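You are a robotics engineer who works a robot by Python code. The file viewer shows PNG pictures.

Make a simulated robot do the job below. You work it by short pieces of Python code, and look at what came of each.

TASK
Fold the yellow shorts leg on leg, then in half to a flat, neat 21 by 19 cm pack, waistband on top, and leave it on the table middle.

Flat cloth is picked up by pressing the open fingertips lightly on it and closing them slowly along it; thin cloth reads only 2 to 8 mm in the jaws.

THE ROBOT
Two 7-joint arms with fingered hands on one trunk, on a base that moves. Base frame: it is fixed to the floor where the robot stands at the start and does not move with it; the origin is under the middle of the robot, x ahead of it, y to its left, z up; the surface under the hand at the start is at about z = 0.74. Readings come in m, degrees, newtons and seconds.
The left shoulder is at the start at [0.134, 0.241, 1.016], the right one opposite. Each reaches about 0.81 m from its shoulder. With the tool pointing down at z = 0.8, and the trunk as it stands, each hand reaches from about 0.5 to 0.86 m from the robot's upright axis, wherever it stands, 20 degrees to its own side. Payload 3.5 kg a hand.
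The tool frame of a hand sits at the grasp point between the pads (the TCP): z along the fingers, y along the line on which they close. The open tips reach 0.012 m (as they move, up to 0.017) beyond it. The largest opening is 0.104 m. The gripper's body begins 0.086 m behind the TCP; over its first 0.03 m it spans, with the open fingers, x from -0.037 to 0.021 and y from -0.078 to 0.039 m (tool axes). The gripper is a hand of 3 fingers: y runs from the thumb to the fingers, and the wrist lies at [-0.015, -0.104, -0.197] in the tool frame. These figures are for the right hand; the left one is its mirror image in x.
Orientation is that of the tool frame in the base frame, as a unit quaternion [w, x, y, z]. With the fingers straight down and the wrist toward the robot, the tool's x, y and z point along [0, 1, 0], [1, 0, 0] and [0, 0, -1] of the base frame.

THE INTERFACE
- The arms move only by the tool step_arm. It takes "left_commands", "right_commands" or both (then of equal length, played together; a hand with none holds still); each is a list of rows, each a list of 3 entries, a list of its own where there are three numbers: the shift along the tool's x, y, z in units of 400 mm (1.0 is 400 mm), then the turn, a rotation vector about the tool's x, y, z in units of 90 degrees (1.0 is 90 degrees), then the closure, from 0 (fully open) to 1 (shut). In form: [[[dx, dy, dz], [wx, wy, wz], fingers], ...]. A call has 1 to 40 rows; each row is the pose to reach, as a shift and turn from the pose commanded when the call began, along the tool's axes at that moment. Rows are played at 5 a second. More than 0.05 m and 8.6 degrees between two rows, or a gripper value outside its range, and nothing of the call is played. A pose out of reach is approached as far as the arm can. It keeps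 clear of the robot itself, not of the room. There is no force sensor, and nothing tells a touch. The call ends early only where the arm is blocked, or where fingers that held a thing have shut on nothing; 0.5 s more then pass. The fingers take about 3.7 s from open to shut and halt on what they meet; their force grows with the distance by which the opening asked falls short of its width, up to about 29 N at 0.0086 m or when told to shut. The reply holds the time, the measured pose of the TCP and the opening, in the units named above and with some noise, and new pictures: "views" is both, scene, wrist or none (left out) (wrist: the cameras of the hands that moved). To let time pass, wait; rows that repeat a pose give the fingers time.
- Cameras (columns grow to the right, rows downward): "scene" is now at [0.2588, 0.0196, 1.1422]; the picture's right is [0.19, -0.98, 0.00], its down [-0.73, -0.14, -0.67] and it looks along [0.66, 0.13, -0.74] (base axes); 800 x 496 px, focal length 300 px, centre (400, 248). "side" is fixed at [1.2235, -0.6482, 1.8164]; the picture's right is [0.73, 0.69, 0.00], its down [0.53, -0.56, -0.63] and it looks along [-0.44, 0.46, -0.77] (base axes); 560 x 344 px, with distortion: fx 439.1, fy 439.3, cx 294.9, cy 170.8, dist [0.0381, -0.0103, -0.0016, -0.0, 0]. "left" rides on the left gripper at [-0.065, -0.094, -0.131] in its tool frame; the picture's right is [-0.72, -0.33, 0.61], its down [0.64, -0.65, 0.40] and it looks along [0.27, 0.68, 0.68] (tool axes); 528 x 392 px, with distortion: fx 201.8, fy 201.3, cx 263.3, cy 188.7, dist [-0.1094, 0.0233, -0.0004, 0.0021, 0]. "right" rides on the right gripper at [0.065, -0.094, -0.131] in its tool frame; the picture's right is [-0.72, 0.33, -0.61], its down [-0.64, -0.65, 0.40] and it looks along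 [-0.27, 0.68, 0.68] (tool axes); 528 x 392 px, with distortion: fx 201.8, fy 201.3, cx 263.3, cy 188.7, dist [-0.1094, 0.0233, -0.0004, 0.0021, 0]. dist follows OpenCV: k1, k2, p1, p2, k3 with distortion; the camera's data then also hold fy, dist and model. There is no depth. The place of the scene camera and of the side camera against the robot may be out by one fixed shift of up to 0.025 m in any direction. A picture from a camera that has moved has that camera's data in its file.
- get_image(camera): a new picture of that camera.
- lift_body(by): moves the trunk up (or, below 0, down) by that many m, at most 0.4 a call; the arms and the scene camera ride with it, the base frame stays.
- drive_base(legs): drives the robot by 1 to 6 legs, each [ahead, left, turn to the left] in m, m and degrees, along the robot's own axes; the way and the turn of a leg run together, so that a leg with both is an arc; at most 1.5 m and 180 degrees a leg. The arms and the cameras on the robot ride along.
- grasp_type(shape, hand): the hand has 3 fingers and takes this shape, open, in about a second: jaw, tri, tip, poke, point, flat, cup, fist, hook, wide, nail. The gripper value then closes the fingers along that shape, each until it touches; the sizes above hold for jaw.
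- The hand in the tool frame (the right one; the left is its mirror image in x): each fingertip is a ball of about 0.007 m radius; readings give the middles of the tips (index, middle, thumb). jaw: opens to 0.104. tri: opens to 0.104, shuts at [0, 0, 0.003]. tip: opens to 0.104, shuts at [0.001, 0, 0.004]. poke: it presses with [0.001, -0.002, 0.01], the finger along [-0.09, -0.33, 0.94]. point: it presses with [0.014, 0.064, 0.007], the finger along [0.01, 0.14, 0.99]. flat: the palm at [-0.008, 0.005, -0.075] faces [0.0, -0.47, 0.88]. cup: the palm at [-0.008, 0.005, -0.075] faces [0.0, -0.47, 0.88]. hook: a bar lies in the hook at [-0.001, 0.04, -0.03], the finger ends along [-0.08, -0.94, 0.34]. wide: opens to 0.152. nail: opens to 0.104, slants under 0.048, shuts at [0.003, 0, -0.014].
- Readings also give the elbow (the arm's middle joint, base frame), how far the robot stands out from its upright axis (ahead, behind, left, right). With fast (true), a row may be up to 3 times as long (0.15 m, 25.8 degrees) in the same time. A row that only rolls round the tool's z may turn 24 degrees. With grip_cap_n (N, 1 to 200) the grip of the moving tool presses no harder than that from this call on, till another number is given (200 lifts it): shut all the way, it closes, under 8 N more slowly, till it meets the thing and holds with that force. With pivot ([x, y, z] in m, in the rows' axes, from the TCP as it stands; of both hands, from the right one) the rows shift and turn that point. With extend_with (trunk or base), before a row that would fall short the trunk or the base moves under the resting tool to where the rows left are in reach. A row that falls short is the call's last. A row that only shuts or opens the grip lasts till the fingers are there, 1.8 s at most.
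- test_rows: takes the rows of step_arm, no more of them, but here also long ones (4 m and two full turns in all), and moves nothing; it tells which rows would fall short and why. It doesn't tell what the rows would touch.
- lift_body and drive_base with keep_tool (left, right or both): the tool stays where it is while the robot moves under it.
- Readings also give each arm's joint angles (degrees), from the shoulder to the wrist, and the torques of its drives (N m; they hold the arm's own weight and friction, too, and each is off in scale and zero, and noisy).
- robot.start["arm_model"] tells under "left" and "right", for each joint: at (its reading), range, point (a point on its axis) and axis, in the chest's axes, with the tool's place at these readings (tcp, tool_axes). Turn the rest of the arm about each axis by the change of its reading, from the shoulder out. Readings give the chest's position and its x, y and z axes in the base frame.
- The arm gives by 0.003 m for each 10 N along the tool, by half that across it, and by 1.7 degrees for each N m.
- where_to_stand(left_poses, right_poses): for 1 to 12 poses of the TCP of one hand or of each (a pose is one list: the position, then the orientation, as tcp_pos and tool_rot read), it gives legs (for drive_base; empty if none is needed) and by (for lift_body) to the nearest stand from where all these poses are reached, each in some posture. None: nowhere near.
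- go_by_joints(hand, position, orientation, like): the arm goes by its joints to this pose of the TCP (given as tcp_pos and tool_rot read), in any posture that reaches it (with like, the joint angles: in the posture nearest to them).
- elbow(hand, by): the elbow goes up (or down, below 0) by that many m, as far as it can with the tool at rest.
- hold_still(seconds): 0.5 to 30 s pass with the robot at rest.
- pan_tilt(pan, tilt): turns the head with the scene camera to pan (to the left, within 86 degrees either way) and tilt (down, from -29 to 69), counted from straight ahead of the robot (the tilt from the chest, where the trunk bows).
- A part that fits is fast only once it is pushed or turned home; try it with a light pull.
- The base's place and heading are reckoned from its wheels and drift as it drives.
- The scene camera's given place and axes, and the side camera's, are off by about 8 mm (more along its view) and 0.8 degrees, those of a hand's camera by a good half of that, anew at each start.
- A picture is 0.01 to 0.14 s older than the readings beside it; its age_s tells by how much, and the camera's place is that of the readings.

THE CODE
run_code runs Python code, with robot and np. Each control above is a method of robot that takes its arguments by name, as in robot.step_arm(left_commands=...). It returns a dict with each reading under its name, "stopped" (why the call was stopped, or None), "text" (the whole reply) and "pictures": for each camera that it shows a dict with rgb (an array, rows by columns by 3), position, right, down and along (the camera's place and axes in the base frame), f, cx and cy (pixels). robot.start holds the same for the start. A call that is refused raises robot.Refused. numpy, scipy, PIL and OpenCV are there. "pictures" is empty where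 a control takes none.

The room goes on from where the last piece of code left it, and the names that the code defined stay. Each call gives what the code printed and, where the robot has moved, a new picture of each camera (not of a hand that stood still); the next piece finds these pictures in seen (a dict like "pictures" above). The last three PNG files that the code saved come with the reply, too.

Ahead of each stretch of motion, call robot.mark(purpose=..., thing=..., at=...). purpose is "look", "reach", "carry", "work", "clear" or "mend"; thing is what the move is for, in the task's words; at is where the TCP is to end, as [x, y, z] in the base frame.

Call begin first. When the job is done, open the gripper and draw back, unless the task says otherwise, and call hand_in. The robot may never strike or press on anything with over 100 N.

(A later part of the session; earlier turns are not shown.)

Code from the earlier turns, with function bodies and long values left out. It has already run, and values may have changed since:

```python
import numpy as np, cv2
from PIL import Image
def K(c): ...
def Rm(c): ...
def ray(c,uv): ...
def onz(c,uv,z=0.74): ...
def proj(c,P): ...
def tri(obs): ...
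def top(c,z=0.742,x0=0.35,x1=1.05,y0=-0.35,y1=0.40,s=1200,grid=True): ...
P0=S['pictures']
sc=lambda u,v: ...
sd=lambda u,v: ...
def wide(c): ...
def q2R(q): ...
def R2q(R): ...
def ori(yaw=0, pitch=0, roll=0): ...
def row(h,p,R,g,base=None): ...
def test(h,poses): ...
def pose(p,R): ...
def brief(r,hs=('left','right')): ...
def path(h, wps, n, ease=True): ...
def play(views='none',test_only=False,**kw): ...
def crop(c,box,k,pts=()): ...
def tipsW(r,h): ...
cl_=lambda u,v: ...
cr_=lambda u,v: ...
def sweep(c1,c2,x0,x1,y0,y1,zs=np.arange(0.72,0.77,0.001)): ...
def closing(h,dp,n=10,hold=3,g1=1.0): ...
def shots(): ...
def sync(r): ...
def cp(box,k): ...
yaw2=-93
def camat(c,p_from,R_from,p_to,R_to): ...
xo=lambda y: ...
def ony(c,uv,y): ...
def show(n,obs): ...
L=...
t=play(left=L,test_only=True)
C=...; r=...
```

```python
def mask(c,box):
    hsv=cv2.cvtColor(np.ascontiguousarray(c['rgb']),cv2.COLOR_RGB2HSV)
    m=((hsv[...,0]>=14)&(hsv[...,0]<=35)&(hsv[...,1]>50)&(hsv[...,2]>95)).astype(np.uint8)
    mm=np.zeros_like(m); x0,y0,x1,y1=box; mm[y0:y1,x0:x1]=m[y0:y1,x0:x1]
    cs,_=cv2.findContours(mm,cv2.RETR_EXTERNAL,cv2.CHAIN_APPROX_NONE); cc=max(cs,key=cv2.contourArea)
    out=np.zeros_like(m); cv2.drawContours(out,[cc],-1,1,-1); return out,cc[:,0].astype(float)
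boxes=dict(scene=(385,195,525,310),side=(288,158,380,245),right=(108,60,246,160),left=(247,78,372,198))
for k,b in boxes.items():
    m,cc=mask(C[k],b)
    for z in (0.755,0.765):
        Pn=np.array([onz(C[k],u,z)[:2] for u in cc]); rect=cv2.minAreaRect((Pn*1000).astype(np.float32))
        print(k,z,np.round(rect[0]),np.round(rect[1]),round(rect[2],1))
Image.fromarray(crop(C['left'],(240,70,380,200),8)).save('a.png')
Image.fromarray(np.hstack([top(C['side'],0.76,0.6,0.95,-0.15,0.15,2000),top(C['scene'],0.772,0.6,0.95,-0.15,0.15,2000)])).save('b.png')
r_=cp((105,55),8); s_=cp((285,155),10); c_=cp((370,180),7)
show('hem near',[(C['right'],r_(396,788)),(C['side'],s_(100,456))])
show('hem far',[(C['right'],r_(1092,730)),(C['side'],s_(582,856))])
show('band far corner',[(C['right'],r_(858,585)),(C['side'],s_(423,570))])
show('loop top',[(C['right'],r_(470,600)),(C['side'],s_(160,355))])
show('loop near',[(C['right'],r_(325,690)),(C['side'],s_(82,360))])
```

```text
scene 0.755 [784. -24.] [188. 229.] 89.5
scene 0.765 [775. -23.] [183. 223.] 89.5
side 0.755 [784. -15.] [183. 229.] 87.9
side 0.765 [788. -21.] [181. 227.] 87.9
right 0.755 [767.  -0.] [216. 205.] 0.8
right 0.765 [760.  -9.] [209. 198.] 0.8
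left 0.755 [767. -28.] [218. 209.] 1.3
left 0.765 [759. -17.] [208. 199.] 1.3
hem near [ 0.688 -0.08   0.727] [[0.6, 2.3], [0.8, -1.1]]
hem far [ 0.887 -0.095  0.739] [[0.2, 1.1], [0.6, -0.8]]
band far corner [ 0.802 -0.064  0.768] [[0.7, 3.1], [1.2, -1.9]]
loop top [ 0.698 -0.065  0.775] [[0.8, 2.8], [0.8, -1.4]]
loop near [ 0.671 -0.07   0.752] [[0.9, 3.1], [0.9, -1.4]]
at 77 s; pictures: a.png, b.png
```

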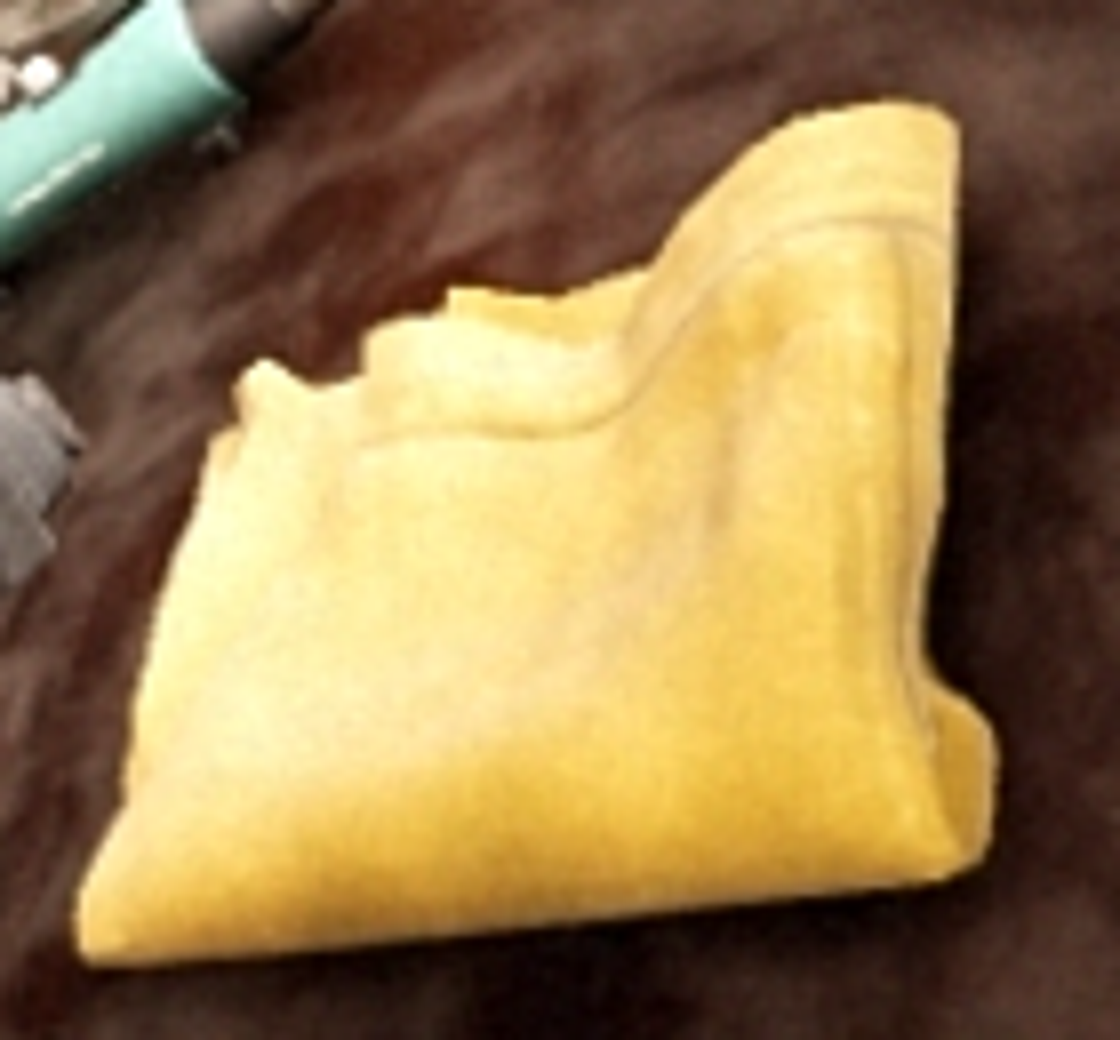

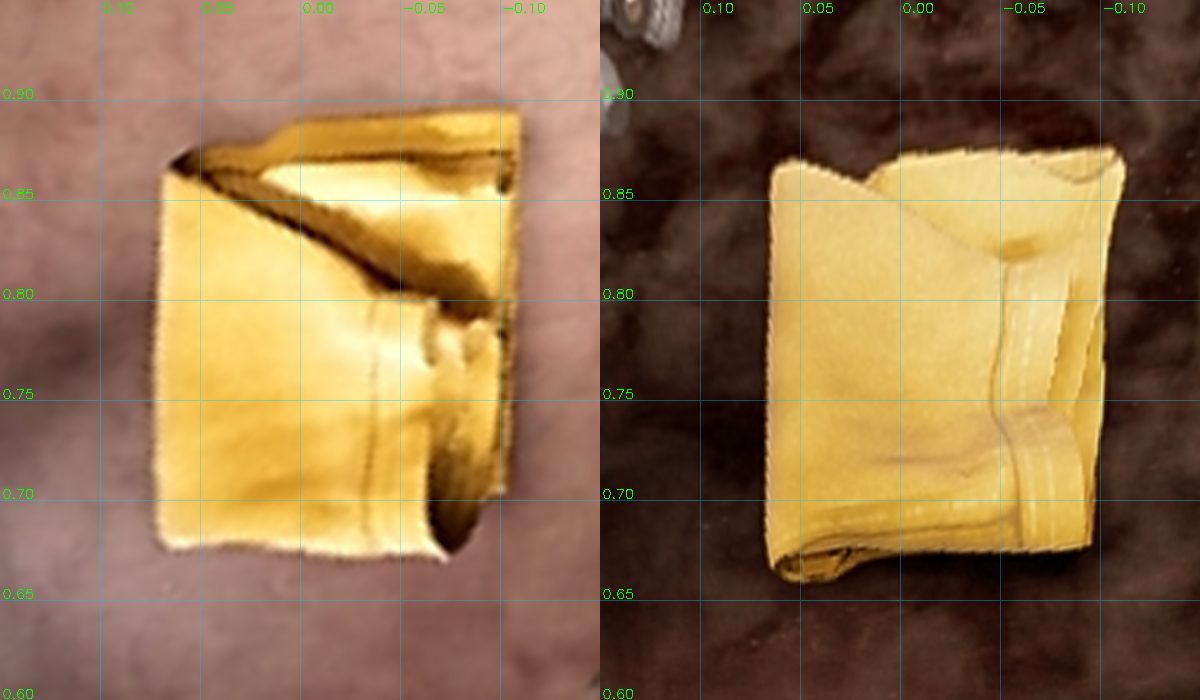

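```python
l_=cp((240,70),8)
show('loop top',[(C['right'],r_(450,603)),(C['left'],l_(850,105))])
show('seam top',[(C['right'],r_(400,478)),(C['left'],l_(830,220))])
show('seam valley',[(C['right'],r_(560,512)),(C['left'],l_(600,425))])
show('band far',[(C['right'],r_(858,585)),(C['left'],l_(365,335))])
show('hem far',[(C['right'],r_(1092,730)),(C['left'],l_(213,435))])
show('fold far',[(C['right'],r_(822,225)),(C['left'],l_(80,905))])
show('fold near',[(C['right'],r_(88,140)),(C['left'],l_(955,862))])
# the fold's round: tangent rays from both sides, in the y-z plane
for ul,ur in [((500,938),(520,145)),((800,893),(250,118)),((200,962),(740,198))]:
    o1,d1=ray(C['left'],l_(*ul)); o2,d2=ray(C['right'],r_(*ur))
    best=[]
    for rad in np.arange(0.01,0.04,0.001):
        zc=0.742+rad
        y1=o1[1]+d1[1]/d1[2]*(zc-o1[2])-rad*np.hypot(d1[1],d1[2])/abs(d1[2])
        y2=o2[1]+d2[1]/d2[2]*(zc-o2[2])-rad*np.hypot(d2[1],d2[2])/abs(d2[2])
        best.append((abs(y1-y2),rad,y1))
    e,rad,y=min(best); print('fold height',round(2*rad,3),'outer y',round(y+rad,3),round(e,4))
```

```text
loop top [ 0.68  -0.074  0.793] [[-3.1, 1.0], [-3.5, -0.0]]
seam top [ 0.681 -0.043  0.792] [[-2.8, 0.9], [-3.3, -0.1]]
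seam valley [ 0.732 -0.033  0.77 ] [[0.3, -0.1], [0.4, 0.0]]
band far [ 0.789 -0.07   0.787] [[0.3, -0.2], [0.3, 0.1]]
hem far [ 0.872 -0.1    0.756] [[0.4, -0.3], [0.5, 0.1]]
fold far [0.847 0.064 0.772] [[-0.8, 0.5], [-1.2, -0.3]]
fold near [0.661 0.076 0.763] [[-1.0, 0.1], [-1.6, -0.1]]
fold height 0.046 outer y 0.078 0.0
fold height 0.046 outer y 0.076 0.0007
fold height 0.04 outer y 0.074 0.0005
at 77 s; pictures: none, as the robot has not moved
```

```python
L=path('left',[([0.655,0.225,0.915],ori(-45,3),0)],10)
R_=path('right',[([0.645,-0.275,0.945],ori(30,0),0)],10,ease=False)
t=play(left=L,right=R_,test_only=True)
if 'every row is in reach' in t:
    robot.mark(purpose='clear',thing='folded yellow shorts',at=[0.655,0.225,0.915])
    r=play(left=L,right=R_); brief(r)
    C=shots()
    Image.fromarray(np.vstack([np.hstack([P0['side']['rgb'],C['side']['rgb']])])).save('a.png')
```

```text
every row is in reach
left fingertips at the last pose, as now bent (base frame): [[0.713, 0.149, 0.945], [0.737, 0.158, 0.94], [0.665, 0.158, 0.965]]
right fingertips at the last pose, as now bent (base frame): [[0.668, -0.255, 0.941], [0.677, -0.269, 0.941], [0.618, -0.291, 0.942]]
t 79.4 stopped None
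left [0.6555 0.2245 0.9149] err mm [ 0.5 -0.5 -0.1] rot err [ 0.1 -0.2  0. ] open 0.0958
   tips [[-0.0115, 0.0958, -0.0256], [0.0115, 0.1055, -0.0206], [-0.0404, 0.0566, -0.0471]] world [[0.714, 0.1496, 0.9455], [0.7373, 0.1589, 0.9412], [0.665, 0.1576, 0.9648]]
   tq [8.73, -1.28, 4.84, -0.82, 0.14, 0.55, 0.04] q [116.6, 74.6, -79.1, 126.5, 96.6, -64.0, 9.4] elbow [0.403, 0.516, 1.0351]
right [ 0.6453 -0.2755  0.9451] err mm [ 0.3 -0.5  0.1] rot err [-0.1  0.1 -0. ] open 0.1017
   tips [[0.006, 0.0585, 0.0027], [-0.0109, 0.0586, 0.0039], [-0.0003, -0.0592, 0.0018]] world [[0.693, -0.2411, 0.9423], [0.7015, -0.2556, 0.9411], [0.5942, -0.3054, 0.9434]]
   tq [8.29, -3.31, 7.03, -0.39, -0.27, -0.81, 0.16] q [126.4, 77.0, -81.2, 127.4, -85.0, 73.9, -156.5] elbow [0.386, -0.536, 1.048]
at 79 s; pictures: scene, right, left, side, a.png
```

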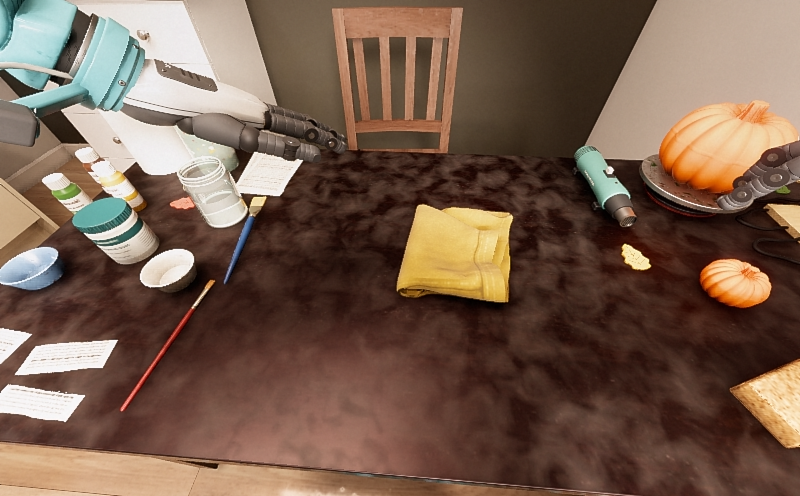

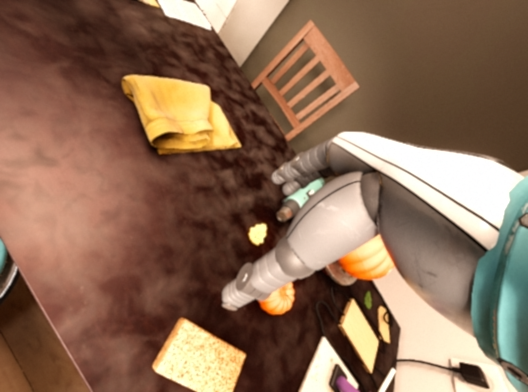

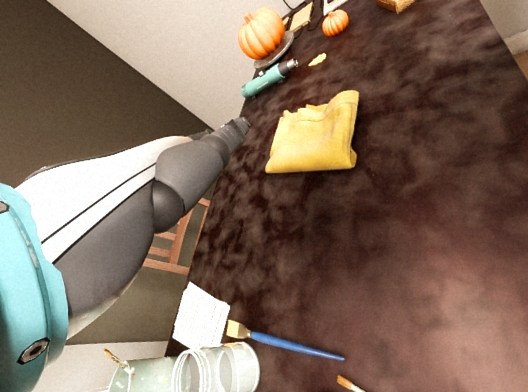

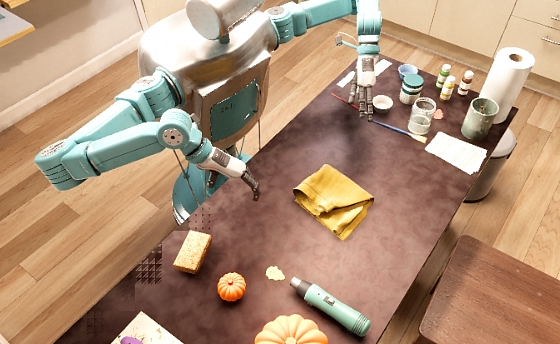

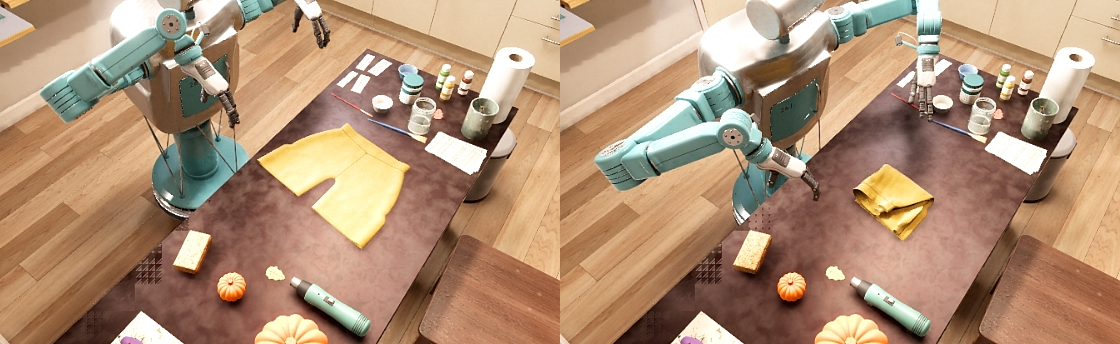

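Request:
hand_in()

```text
Handed in.
```

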